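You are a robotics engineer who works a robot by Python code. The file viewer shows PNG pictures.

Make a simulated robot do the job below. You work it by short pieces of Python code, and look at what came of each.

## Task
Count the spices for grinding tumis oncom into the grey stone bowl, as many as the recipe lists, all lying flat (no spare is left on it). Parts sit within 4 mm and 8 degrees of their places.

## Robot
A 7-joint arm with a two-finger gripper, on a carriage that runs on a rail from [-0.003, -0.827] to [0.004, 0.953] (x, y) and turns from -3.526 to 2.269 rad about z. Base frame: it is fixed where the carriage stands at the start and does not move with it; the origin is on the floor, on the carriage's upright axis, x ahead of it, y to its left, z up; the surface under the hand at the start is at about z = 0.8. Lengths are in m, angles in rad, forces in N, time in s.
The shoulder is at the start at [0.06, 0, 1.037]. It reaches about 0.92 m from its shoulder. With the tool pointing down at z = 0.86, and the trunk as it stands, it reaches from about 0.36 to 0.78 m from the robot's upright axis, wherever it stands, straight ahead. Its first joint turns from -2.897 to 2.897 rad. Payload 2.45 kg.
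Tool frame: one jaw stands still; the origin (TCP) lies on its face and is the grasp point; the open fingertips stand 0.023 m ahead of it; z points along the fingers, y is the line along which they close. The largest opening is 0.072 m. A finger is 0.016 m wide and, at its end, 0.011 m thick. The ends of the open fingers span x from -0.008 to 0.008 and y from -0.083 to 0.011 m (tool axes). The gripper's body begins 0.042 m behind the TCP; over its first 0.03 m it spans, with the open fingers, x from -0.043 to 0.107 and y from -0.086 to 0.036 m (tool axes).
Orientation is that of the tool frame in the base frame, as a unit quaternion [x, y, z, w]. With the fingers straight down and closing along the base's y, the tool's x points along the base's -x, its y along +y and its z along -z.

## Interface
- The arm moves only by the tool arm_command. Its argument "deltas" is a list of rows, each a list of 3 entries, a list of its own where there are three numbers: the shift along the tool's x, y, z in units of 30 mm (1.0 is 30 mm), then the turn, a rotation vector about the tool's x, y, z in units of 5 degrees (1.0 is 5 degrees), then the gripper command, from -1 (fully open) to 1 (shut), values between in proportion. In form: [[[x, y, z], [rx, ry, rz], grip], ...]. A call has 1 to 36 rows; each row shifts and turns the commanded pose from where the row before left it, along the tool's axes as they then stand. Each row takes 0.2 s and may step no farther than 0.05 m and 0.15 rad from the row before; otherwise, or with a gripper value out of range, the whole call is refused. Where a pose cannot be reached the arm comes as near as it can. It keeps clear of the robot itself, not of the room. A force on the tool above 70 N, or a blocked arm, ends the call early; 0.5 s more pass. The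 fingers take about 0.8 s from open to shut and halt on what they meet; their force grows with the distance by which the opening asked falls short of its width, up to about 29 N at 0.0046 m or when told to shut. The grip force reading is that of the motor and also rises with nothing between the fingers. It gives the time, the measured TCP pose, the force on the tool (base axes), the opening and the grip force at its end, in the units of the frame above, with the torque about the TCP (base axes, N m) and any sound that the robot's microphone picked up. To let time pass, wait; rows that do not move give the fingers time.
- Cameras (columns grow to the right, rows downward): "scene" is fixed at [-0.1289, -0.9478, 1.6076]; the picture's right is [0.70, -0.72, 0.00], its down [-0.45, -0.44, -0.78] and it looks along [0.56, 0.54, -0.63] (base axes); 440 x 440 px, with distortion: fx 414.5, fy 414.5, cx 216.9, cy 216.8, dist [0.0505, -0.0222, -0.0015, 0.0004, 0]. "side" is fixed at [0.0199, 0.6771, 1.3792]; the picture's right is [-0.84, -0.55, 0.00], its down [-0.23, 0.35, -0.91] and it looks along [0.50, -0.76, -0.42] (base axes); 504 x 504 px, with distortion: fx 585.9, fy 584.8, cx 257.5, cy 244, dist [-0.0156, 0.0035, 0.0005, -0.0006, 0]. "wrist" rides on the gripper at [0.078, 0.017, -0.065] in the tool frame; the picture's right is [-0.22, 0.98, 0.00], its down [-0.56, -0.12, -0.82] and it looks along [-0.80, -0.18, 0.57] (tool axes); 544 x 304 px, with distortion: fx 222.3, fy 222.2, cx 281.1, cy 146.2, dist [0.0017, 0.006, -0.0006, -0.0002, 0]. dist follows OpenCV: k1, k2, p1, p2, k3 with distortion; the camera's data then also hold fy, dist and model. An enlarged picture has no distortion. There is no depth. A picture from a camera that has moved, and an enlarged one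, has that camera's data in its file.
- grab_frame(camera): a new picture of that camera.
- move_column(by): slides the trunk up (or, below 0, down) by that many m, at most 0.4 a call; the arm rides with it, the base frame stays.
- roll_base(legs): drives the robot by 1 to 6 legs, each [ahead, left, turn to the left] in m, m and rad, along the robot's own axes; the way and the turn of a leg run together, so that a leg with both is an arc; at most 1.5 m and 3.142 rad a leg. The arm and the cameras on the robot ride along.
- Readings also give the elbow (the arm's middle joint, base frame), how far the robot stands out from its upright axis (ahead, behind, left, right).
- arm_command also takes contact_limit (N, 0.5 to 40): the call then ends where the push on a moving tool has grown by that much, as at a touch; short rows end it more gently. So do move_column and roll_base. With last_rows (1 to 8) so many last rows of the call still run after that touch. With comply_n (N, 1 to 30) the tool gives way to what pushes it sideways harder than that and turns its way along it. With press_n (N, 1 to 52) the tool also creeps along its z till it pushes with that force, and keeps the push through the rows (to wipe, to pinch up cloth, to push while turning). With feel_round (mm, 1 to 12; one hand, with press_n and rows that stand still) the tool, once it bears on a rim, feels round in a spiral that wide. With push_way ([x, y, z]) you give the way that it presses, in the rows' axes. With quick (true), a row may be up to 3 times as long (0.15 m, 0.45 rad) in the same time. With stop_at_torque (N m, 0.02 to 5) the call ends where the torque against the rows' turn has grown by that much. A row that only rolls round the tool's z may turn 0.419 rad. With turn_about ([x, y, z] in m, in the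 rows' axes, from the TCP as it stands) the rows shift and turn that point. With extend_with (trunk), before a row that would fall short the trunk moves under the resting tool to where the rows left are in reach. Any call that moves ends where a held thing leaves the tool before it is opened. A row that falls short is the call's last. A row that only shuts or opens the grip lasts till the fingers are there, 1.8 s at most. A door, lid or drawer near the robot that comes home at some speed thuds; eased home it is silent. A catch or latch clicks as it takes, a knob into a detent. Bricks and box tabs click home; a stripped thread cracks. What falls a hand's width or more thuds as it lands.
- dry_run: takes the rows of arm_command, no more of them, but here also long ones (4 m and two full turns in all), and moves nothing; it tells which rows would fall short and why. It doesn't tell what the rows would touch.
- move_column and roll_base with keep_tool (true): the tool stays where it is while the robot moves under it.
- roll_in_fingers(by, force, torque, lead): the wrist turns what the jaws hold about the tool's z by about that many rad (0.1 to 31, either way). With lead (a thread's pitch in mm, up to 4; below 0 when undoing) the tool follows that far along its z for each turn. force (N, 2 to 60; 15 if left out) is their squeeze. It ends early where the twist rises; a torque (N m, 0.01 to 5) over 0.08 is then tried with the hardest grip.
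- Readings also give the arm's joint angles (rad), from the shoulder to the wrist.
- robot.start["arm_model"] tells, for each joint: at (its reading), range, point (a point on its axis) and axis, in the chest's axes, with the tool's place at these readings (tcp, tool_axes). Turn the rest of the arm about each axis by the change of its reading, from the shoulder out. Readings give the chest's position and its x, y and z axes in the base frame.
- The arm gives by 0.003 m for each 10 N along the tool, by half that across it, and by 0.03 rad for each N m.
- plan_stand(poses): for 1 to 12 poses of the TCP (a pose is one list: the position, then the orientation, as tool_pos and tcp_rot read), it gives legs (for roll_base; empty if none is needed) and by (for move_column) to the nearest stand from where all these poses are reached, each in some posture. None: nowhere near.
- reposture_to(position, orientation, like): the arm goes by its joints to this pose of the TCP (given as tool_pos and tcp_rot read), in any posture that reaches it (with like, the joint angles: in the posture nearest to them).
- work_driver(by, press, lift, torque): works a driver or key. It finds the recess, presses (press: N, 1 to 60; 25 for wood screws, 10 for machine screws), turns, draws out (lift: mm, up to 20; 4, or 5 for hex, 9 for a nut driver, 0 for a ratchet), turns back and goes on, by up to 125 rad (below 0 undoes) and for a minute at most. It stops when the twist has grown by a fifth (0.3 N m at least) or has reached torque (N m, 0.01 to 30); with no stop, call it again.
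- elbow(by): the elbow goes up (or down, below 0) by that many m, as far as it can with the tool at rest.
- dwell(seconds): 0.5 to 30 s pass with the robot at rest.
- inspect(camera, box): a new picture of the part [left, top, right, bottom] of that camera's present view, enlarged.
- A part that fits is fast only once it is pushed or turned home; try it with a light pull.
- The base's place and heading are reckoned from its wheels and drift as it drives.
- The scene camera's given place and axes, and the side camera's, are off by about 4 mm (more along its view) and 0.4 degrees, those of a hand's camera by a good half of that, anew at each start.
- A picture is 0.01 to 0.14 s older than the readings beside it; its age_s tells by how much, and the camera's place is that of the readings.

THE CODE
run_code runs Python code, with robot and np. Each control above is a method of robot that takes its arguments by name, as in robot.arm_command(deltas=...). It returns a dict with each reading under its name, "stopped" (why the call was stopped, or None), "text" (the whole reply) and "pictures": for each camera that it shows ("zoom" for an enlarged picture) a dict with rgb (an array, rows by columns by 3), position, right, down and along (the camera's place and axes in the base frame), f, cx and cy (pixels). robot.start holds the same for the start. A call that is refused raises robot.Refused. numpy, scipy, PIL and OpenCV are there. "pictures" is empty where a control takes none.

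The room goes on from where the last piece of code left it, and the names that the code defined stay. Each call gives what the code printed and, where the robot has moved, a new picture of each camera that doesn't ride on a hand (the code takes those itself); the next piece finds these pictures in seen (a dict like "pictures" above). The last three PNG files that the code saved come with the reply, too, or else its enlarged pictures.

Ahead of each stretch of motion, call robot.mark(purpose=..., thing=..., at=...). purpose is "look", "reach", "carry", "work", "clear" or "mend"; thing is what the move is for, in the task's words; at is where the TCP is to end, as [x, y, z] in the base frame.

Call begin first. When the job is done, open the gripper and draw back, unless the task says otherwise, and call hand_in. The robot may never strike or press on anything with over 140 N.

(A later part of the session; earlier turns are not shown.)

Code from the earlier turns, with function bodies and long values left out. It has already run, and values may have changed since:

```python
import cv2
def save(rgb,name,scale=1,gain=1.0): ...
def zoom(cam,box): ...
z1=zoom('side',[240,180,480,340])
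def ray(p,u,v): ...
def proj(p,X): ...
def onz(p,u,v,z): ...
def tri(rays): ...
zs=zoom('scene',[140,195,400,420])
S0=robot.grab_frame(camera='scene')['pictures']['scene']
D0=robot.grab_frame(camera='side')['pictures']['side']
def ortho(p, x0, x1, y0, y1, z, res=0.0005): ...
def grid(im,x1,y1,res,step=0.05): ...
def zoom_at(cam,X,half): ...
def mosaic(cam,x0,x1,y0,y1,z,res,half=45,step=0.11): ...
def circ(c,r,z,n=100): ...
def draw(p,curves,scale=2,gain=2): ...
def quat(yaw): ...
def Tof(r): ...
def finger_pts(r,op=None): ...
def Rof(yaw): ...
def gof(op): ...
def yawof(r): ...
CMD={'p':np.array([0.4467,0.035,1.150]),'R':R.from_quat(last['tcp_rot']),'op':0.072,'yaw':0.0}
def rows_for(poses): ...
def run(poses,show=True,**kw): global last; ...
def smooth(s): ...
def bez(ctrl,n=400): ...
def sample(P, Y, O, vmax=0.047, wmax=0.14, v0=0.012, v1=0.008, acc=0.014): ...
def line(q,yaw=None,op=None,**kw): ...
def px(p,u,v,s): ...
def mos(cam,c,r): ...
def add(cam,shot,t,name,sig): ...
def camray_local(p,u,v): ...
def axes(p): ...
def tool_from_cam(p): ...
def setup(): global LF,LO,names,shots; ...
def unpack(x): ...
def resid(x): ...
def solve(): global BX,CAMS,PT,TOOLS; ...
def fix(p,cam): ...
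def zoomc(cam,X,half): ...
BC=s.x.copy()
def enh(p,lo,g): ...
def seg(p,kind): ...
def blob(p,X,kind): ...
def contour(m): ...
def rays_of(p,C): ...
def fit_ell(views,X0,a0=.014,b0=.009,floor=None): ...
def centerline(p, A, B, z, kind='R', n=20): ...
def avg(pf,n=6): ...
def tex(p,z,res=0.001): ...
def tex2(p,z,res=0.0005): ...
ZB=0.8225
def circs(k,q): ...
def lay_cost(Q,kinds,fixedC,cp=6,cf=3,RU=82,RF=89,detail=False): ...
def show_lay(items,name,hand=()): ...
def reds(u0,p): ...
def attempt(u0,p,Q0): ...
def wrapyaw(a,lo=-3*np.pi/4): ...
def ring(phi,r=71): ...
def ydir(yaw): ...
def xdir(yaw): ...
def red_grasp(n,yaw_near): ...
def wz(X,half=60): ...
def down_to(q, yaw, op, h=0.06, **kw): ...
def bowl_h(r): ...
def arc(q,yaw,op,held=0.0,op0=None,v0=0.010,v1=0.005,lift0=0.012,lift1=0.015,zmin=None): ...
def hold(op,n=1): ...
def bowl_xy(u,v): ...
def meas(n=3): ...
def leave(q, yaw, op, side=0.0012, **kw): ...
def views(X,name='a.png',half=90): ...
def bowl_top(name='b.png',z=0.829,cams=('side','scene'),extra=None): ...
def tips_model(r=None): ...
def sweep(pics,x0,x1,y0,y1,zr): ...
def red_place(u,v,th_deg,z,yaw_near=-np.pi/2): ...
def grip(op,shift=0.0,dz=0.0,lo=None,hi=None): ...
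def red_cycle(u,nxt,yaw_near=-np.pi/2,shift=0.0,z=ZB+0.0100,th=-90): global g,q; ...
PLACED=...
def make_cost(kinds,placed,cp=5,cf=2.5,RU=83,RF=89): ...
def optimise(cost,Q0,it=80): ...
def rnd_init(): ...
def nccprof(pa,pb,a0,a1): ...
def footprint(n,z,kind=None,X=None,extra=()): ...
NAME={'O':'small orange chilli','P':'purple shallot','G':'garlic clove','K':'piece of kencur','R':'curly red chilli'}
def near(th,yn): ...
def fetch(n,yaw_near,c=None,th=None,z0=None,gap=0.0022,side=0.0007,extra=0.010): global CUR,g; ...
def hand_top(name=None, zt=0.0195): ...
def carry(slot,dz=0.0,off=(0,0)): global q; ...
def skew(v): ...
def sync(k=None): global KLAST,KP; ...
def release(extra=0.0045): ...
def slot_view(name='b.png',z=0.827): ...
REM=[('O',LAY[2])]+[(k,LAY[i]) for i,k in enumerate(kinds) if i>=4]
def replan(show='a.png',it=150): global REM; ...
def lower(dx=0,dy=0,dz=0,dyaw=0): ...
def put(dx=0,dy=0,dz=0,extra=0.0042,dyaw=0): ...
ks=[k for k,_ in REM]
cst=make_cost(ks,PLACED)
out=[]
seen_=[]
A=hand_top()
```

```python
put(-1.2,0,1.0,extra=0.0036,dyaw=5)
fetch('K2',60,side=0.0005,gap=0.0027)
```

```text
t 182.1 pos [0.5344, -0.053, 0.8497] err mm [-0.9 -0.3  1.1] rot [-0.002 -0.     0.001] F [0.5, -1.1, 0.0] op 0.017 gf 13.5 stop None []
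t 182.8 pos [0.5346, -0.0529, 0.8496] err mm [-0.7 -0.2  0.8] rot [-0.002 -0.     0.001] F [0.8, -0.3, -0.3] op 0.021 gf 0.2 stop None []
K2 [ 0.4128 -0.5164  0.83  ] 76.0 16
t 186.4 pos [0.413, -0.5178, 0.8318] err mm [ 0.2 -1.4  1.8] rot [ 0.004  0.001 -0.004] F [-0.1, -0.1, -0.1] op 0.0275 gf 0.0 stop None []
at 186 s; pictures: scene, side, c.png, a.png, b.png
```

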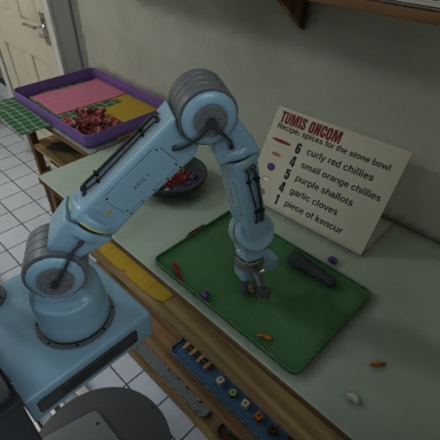

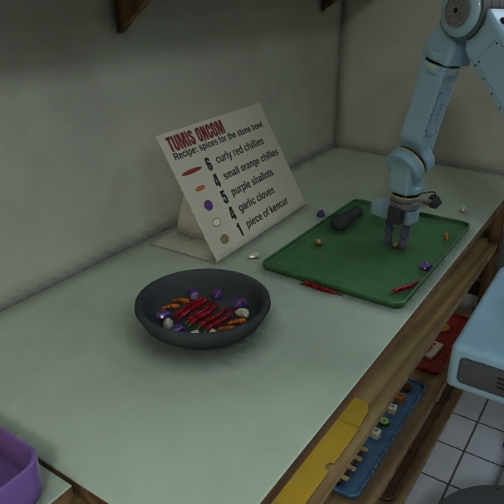

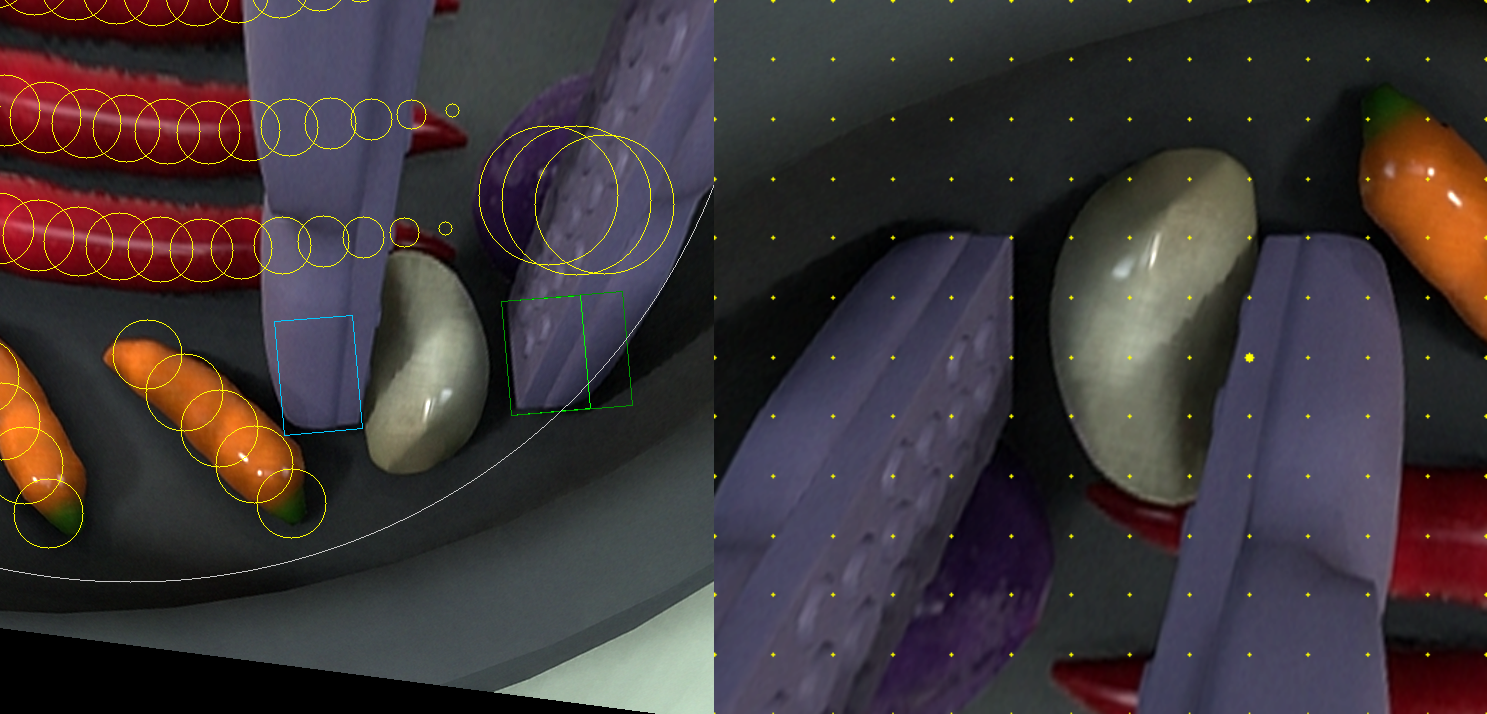

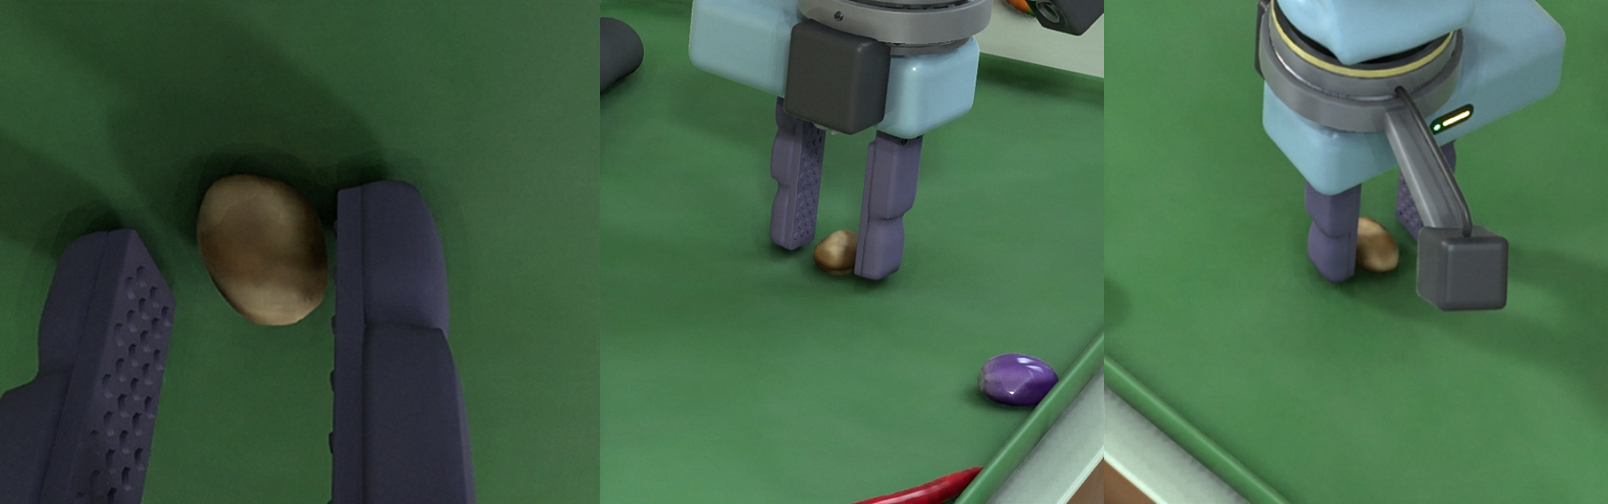

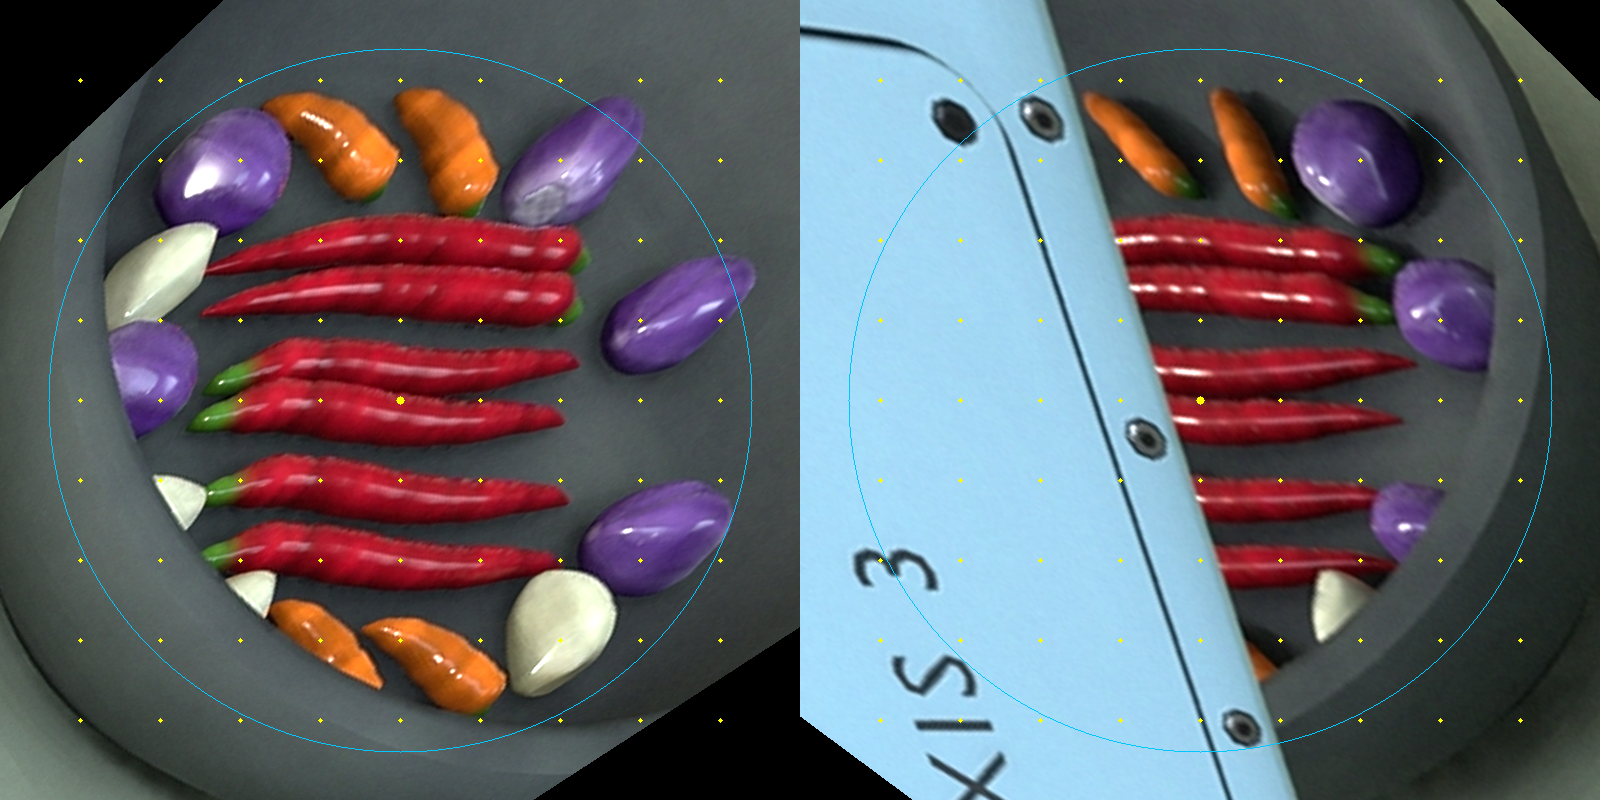

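```python
robot.mark(purpose='reach',thing=NAME['K'],at=list(map(float,CMD['p'])))
A=hand_top(); grip(0.0148,-0.0012,-0.0008); sync(); save(np.hstack([A,hand_top()]),'a.png')
replan(None)
carry(REM[0][1],dz=0.014); slot_view()
```

```text
t 187.1 pos [0.414, -0.5173, 0.8305] err mm [ 0.  -0.3  0.6] rot [0.002 0.001 0.004] F [-0.1, -0.2, -0.5] op 0.0165 gf 12.8 stop None []
0.1
[[ 4.7]
 [ 2.5]
 [76.7]
 [89. ]]
[[ -7.]
 [-66.]
 [ 27.]]
t 190.4 pos [0.5813, -0.0797, 0.8624] err mm [-1.  -1.3  0.4] rot [ 0.    -0.002  0.003] F [-0.5, 0.4, 0.2] op 0.0165 gf 8.1 stop None []
(array([-0.4, -0.5,  0.1]), array([-0.2, -0.2,  0.1,  0.2, -0.4,  0.4]))
at 190 s; pictures: scene, side, a.png, c.png, b.png
```

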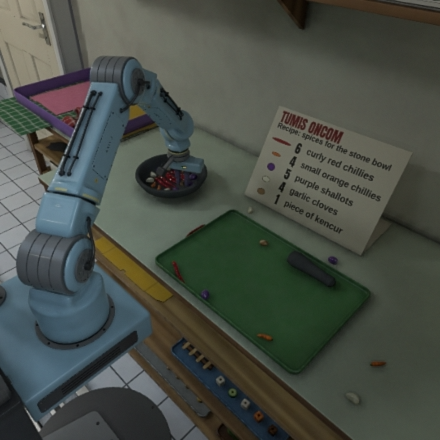

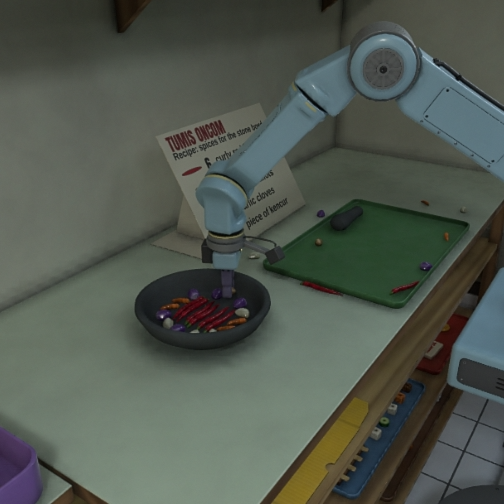

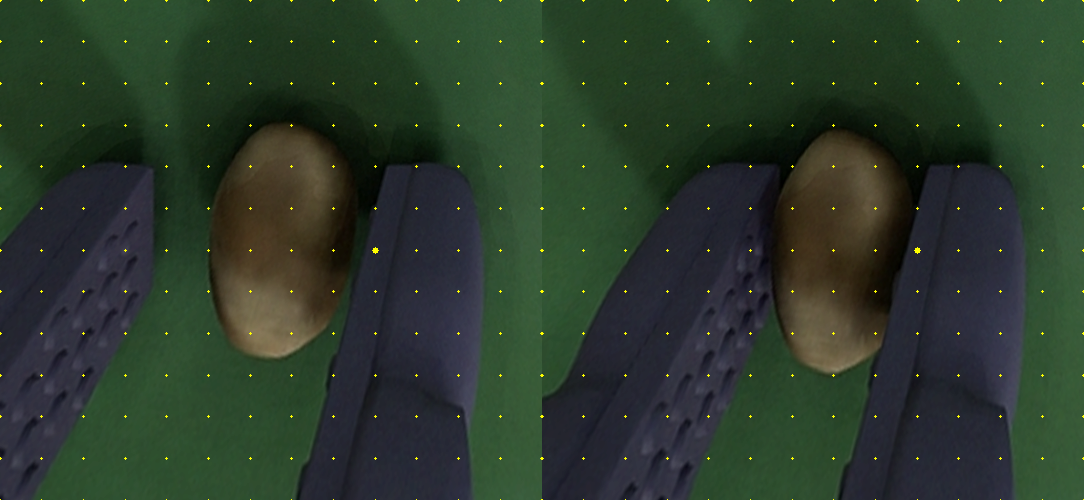

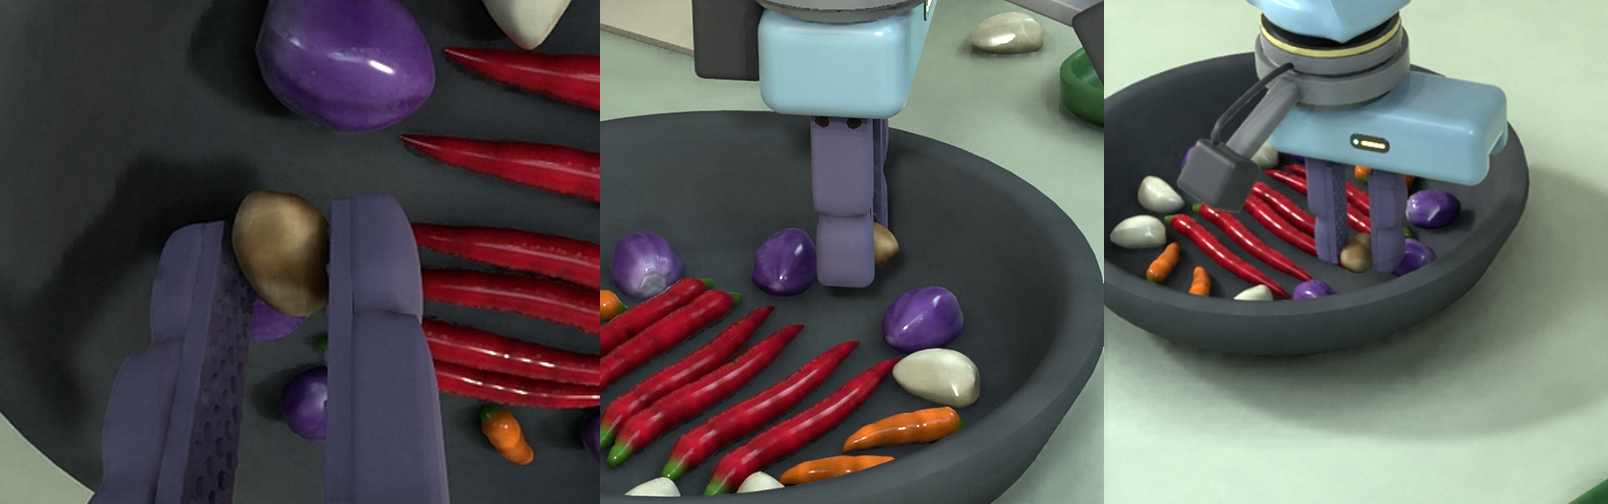

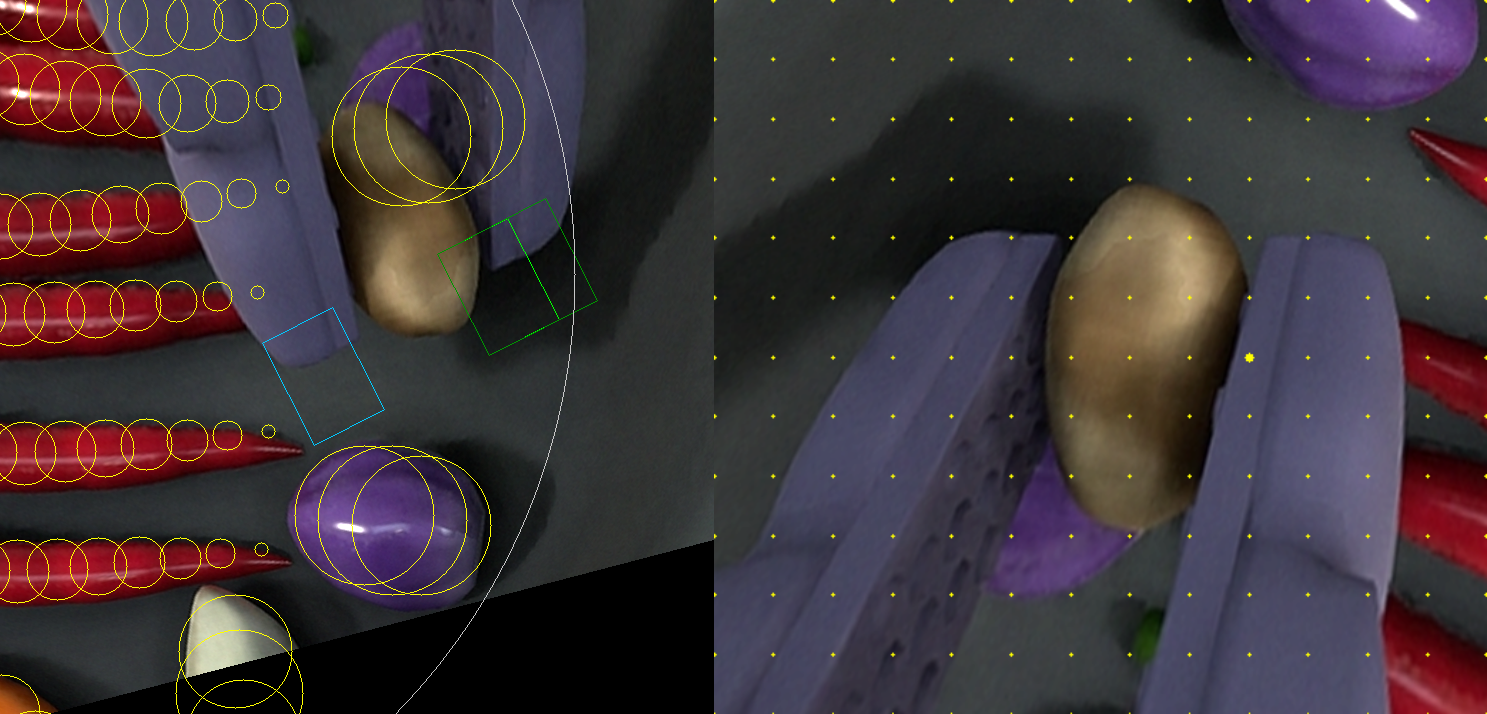

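```python
put(0.3,-0.5,0.8,extra=0.0036)
end=np.array([0.44,-0.045,1.12]); p0=CMD['p'].copy(); p1=p0+ydir(CMD['yaw'])*0.0005+[0,0,0.002]
P=np.vstack([np.linspace(p1,p1+[0,0,.025],15)[:-1],bez([p1+[0,0,.025],p1+[0,0,.11],end+[0.03,0,-.05],end],200)])
s=np.clip((P[:,2]-0.90)/(end[2]-0.90),0,1)
ps=[(p1,CMD['yaw'],CMD['op'])]+[(a,b,(0.072 if a[2]>0.925 else CMD['op'])) for a,b,_ in sample(P,CMD['yaw']+(np.radians(5)-CMD['yaw'])*s,np.zeros(len(P)),v0=0.009)]
print(robot.dry_run(deltas=rows_for(ps))['text'])
robot.mark(purpose='clear',thing='grey stone bowl',at=list(map(float,end)))
r=run(ps); sync()
wf=fix(zoom('wrist',[185,0,385,112]),'wrist'); save(wf['rgb'],'a.png',2.6,2.2)
pp=bowl_top(z=0.827)
```

```text
t 191.4 pos [0.5841, -0.0795, 0.848] err mm [ 1.5 -0.6 -0.8] rot [ 0.    -0.002 -0.001] F [-1.4, 0.3, -0.4] op 0.0165 gf 9.0 stop None []
t 192.0 pos [0.584, -0.0793, 0.8482] err mm [ 1.4 -0.4 -0.5] rot [ 0.    -0.002 -0.001] F [-0.6, 0.5, 0.5] op 0.0204 gf 0.0 stop None []
every row is in reach
t 194.5 pos [0.4407, -0.0458, 1.1196] err mm [ 0.7 -0.8 -0.4] rot [ 0.002 -0.002  0.003] F [-0.7, -0.1, 0.8] op 0.0714 gf 0.0 stop None []
at 194 s; pictures: scene, side, c.png, a.png, b.png
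```

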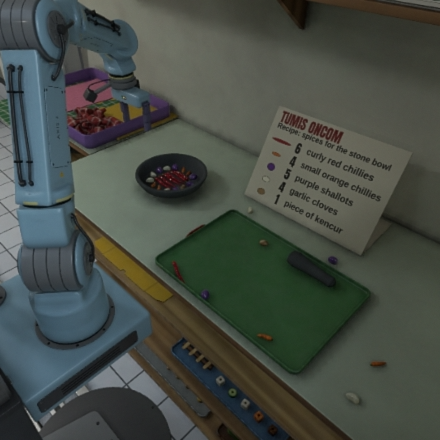

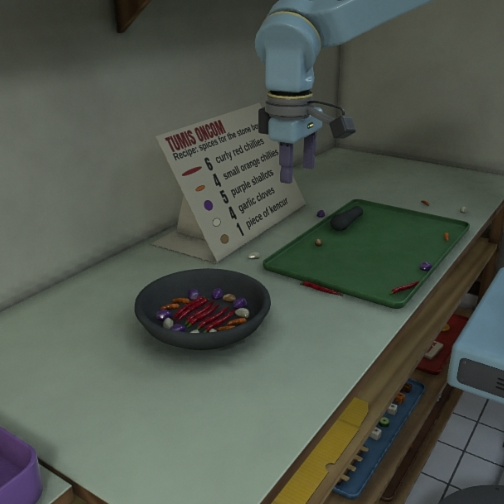

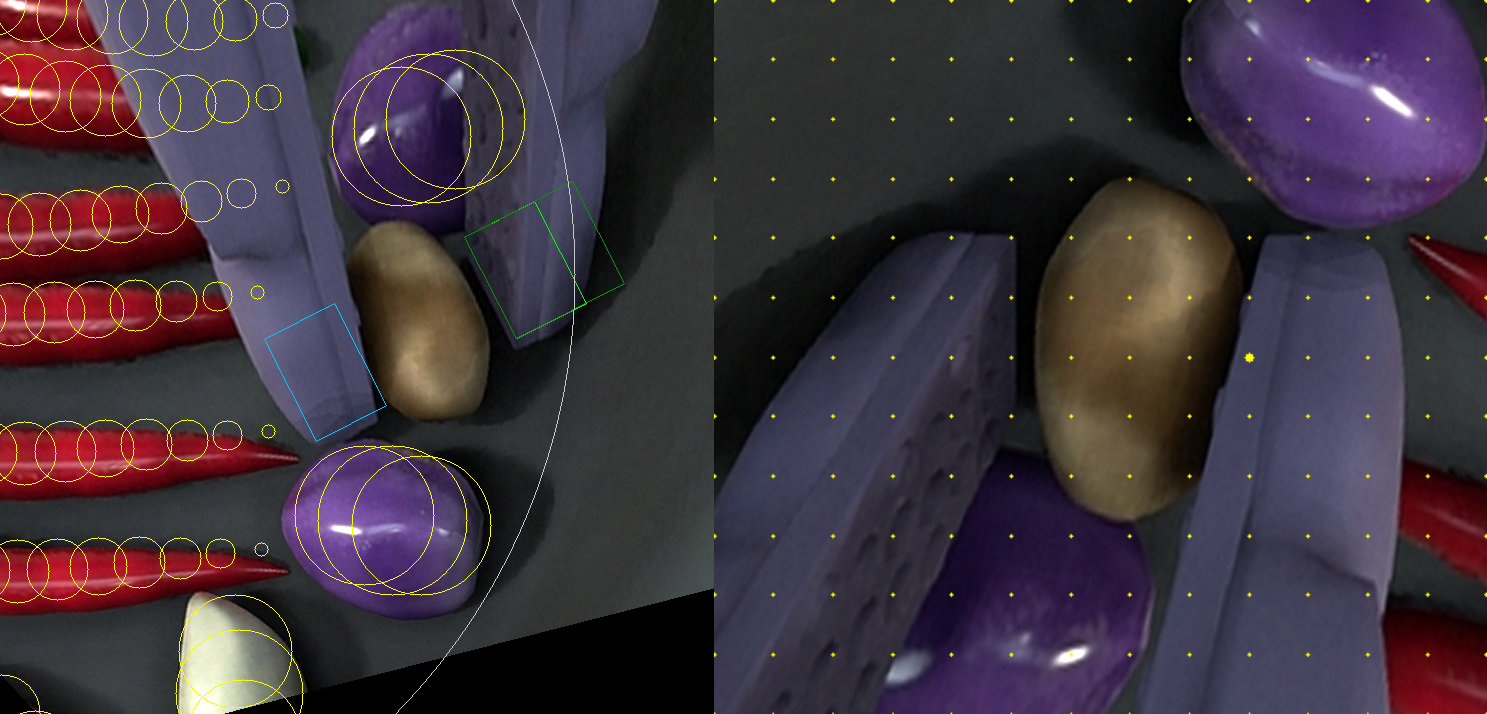

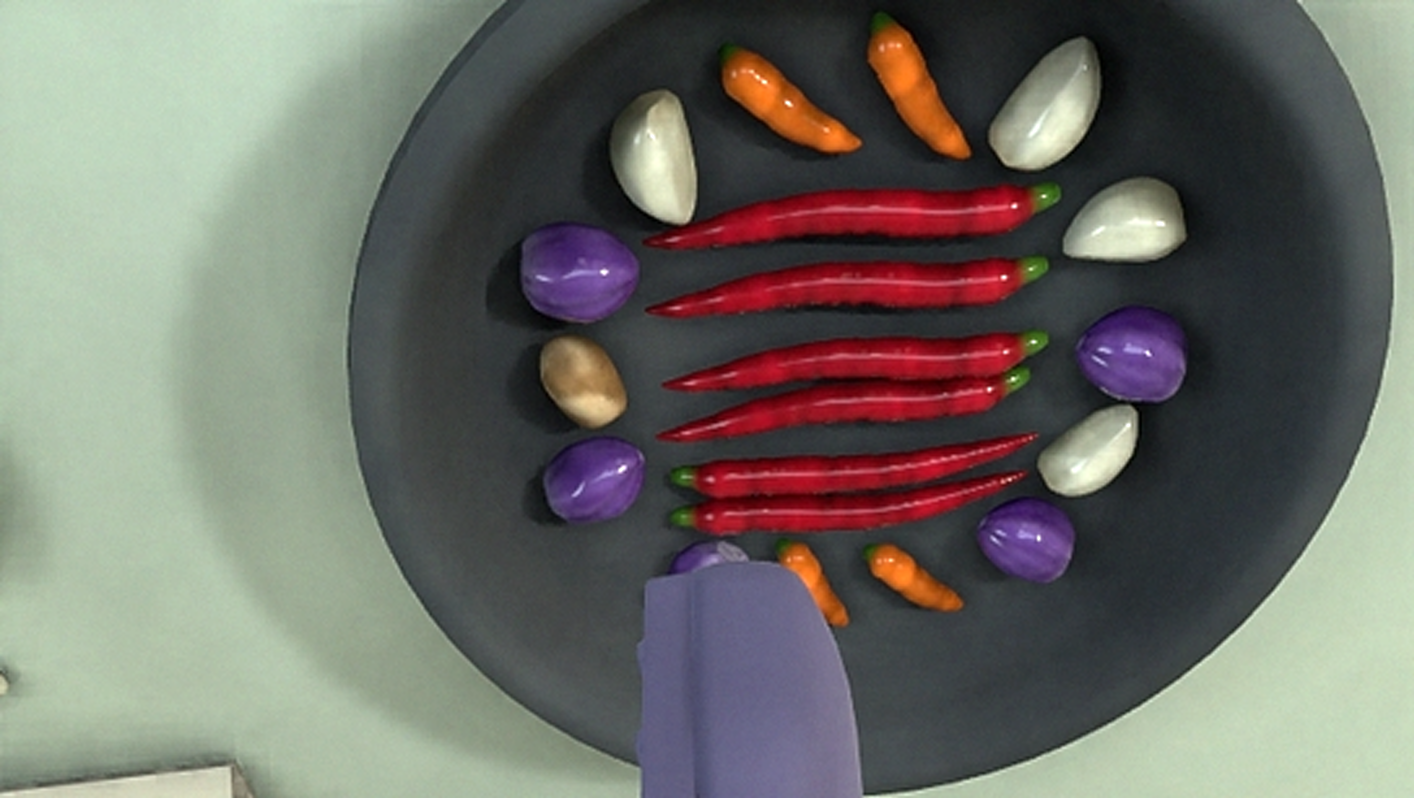

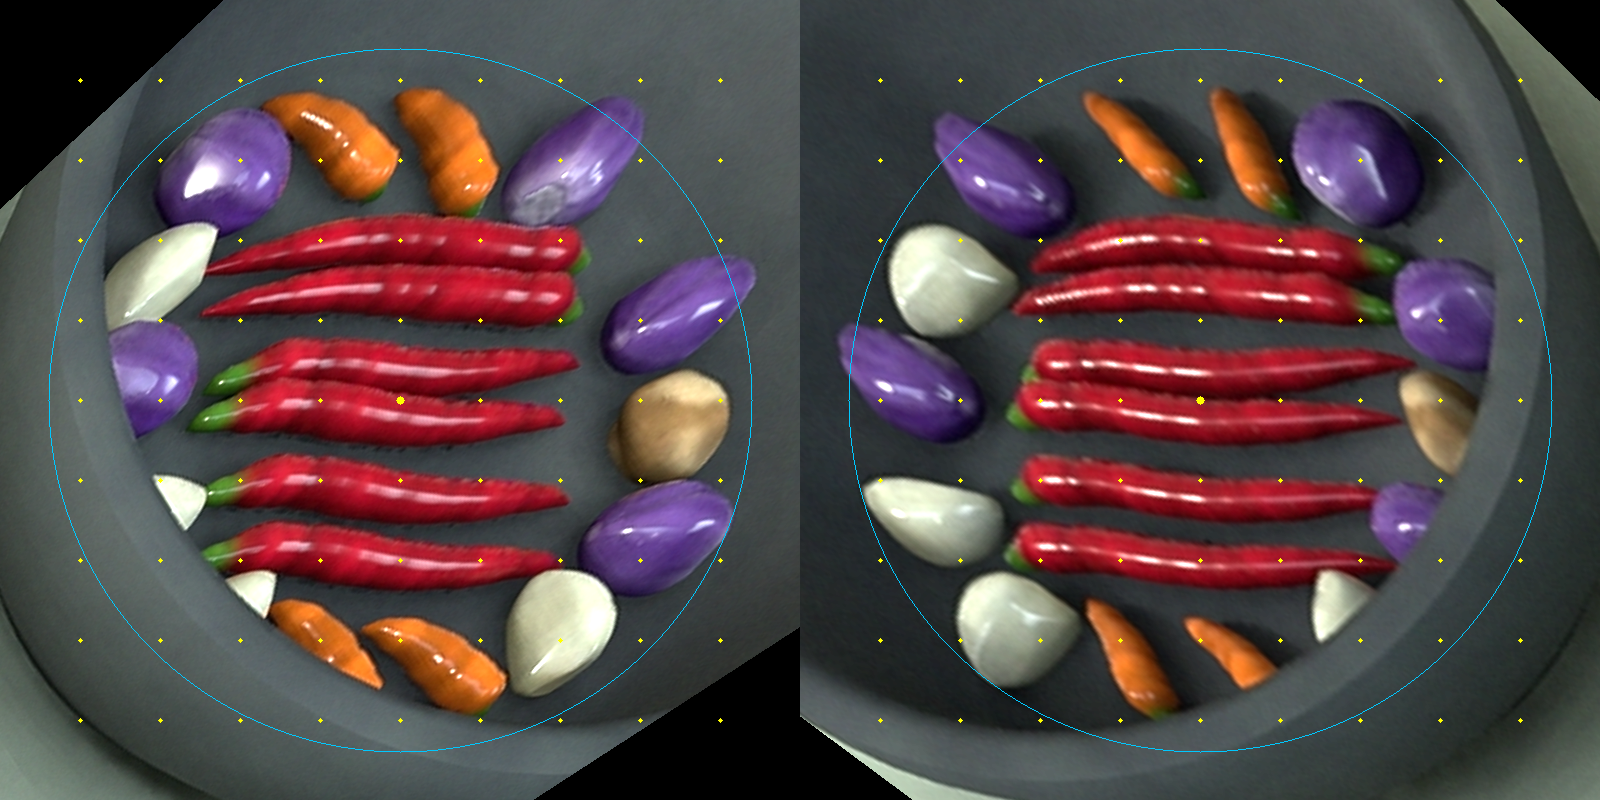

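```python
sd,sc=fix(D0,'side'),fix(S0,'scene')
def oray(cam,c,r_):
    X=np.array([BC[0]+.1-r_*0.00025,BC[1]+.1-(c%800)*0.00025,0.827]); o=CAMS[cam][0]; return o,(X-o)/np.linalg.norm(X-o)
def wray(u,v): return ray(wf,(u+.5)/2.6-.5,(v+.5)/2.6-.5)
ends={'red1':(((670,517),'scene',1411,266),((1030,472),'side',197,274)),'red2':(((670,477),'scene',1406,316),((1040,435),'side',201,316)),
'red3':(((656,438),'scene',1417,364),((1029,373),'side',204,391)),'red4':(((663,386),'scene',1403,421),((1048,338),'side',189,429)),
'red5':(((645,312),'side',568,501),((1048,264),'side',193,503)),'red6':(((643,243),'side',563,568),((1061,191),'scene',1005,562))}
for n,E in ends.items():
    Xs=[tri([wray(*w_),oray(cam,c,r_)])[0] for w_,cam,c,r_ in E]; d=Xs[1]-Xs[0]
    print(n,'ends above floor mm',[round((X[2]-ZB)*1e3,1) for X in Xs],'tilt deg',np.degrees(np.arcsin(abs(d[2])/np.linalg.norm(d))).round(1))
z1n=zoom('side',[240,180,480,340]); zsn=zoom('scene',[140,195,400,420])
save(np.hstack([cv2.addWeighted(z1['rgb'],.35,z1n['rgb'],.65,0),cv2.resize(cv2.addWeighted(zs['rgb'],.35,zsn['rgb'],.65,0),(504,504))]),'a.png',1.7,1.6)
save(np.hstack([zoomc('side',[BC[0],BC[1],.83],72)['rgb'],zoom('side',[150,95,310,255])['rgb']]),'b.png',1.7,1.6)
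```

```text
red1 ends above floor mm [np.float64(1.5), np.float64(0.7)] tilt deg 0.5
red2 ends above floor mm [np.float64(1.2), np.float64(2.9)] tilt deg 1.1
red3 ends above floor mm [np.float64(0.6), np.float64(0.8)] tilt deg 0.1
red4 ends above floor mm [np.float64(0.3), np.float64(1.0)] tilt deg 0.4
red5 ends above floor mm [np.float64(0.2), np.float64(1.0)] tilt deg 0.4
red6 ends above floor mm [np.float64(0.9), np.float64(4.4)] tilt deg 2.1
at 194 s; pictures: a.png, b.png
```

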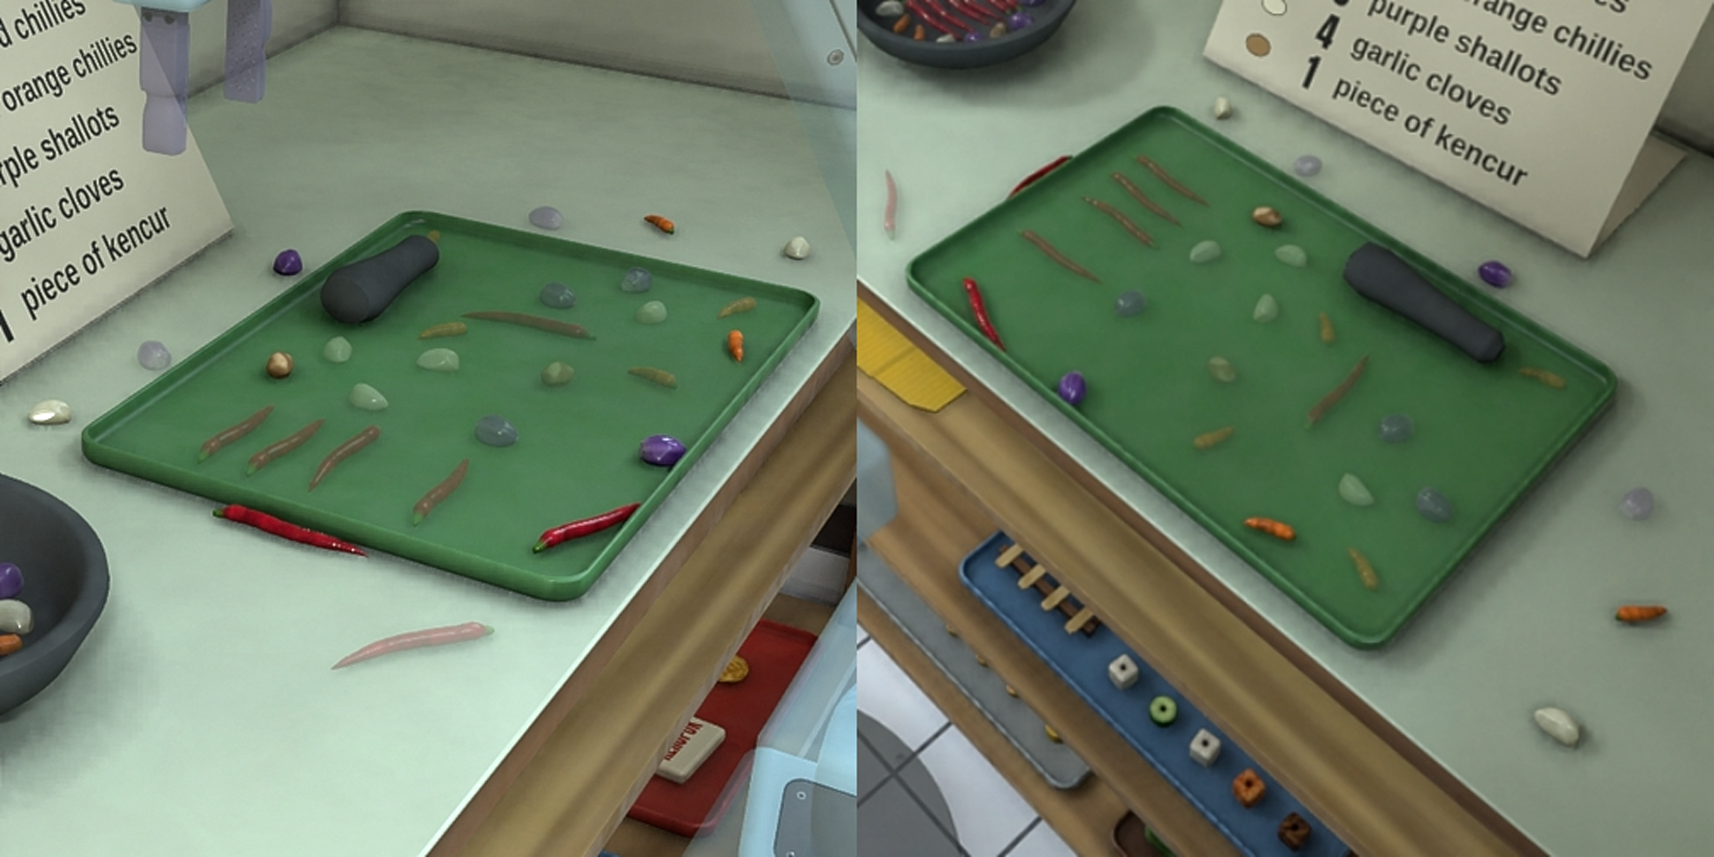

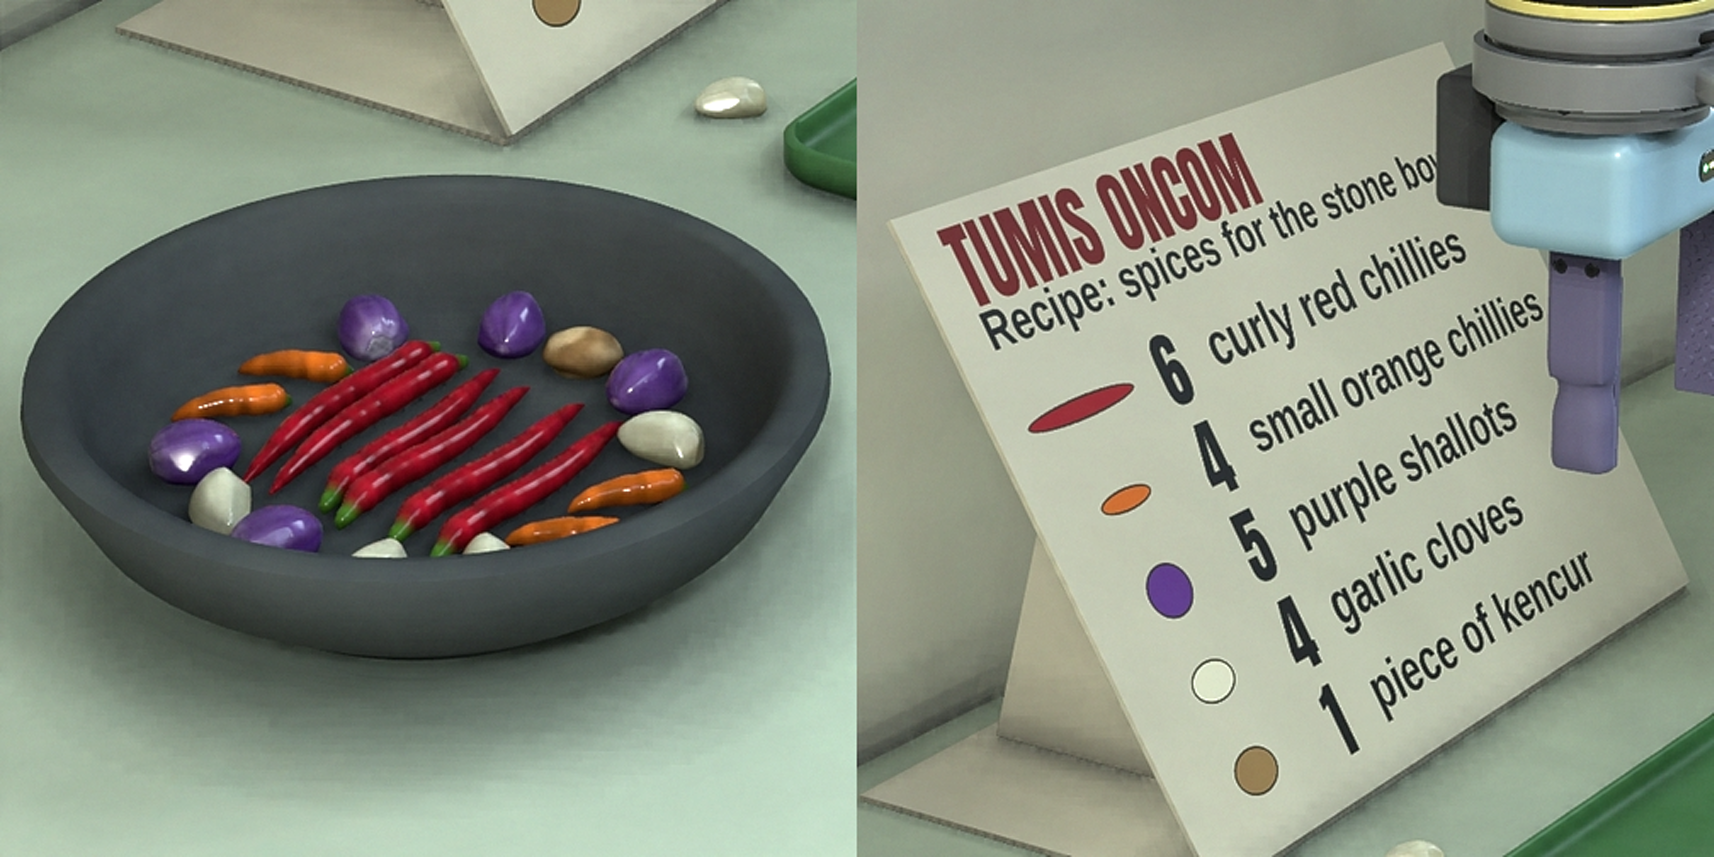

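Request:
hand_in()

```text
Handed in.
```

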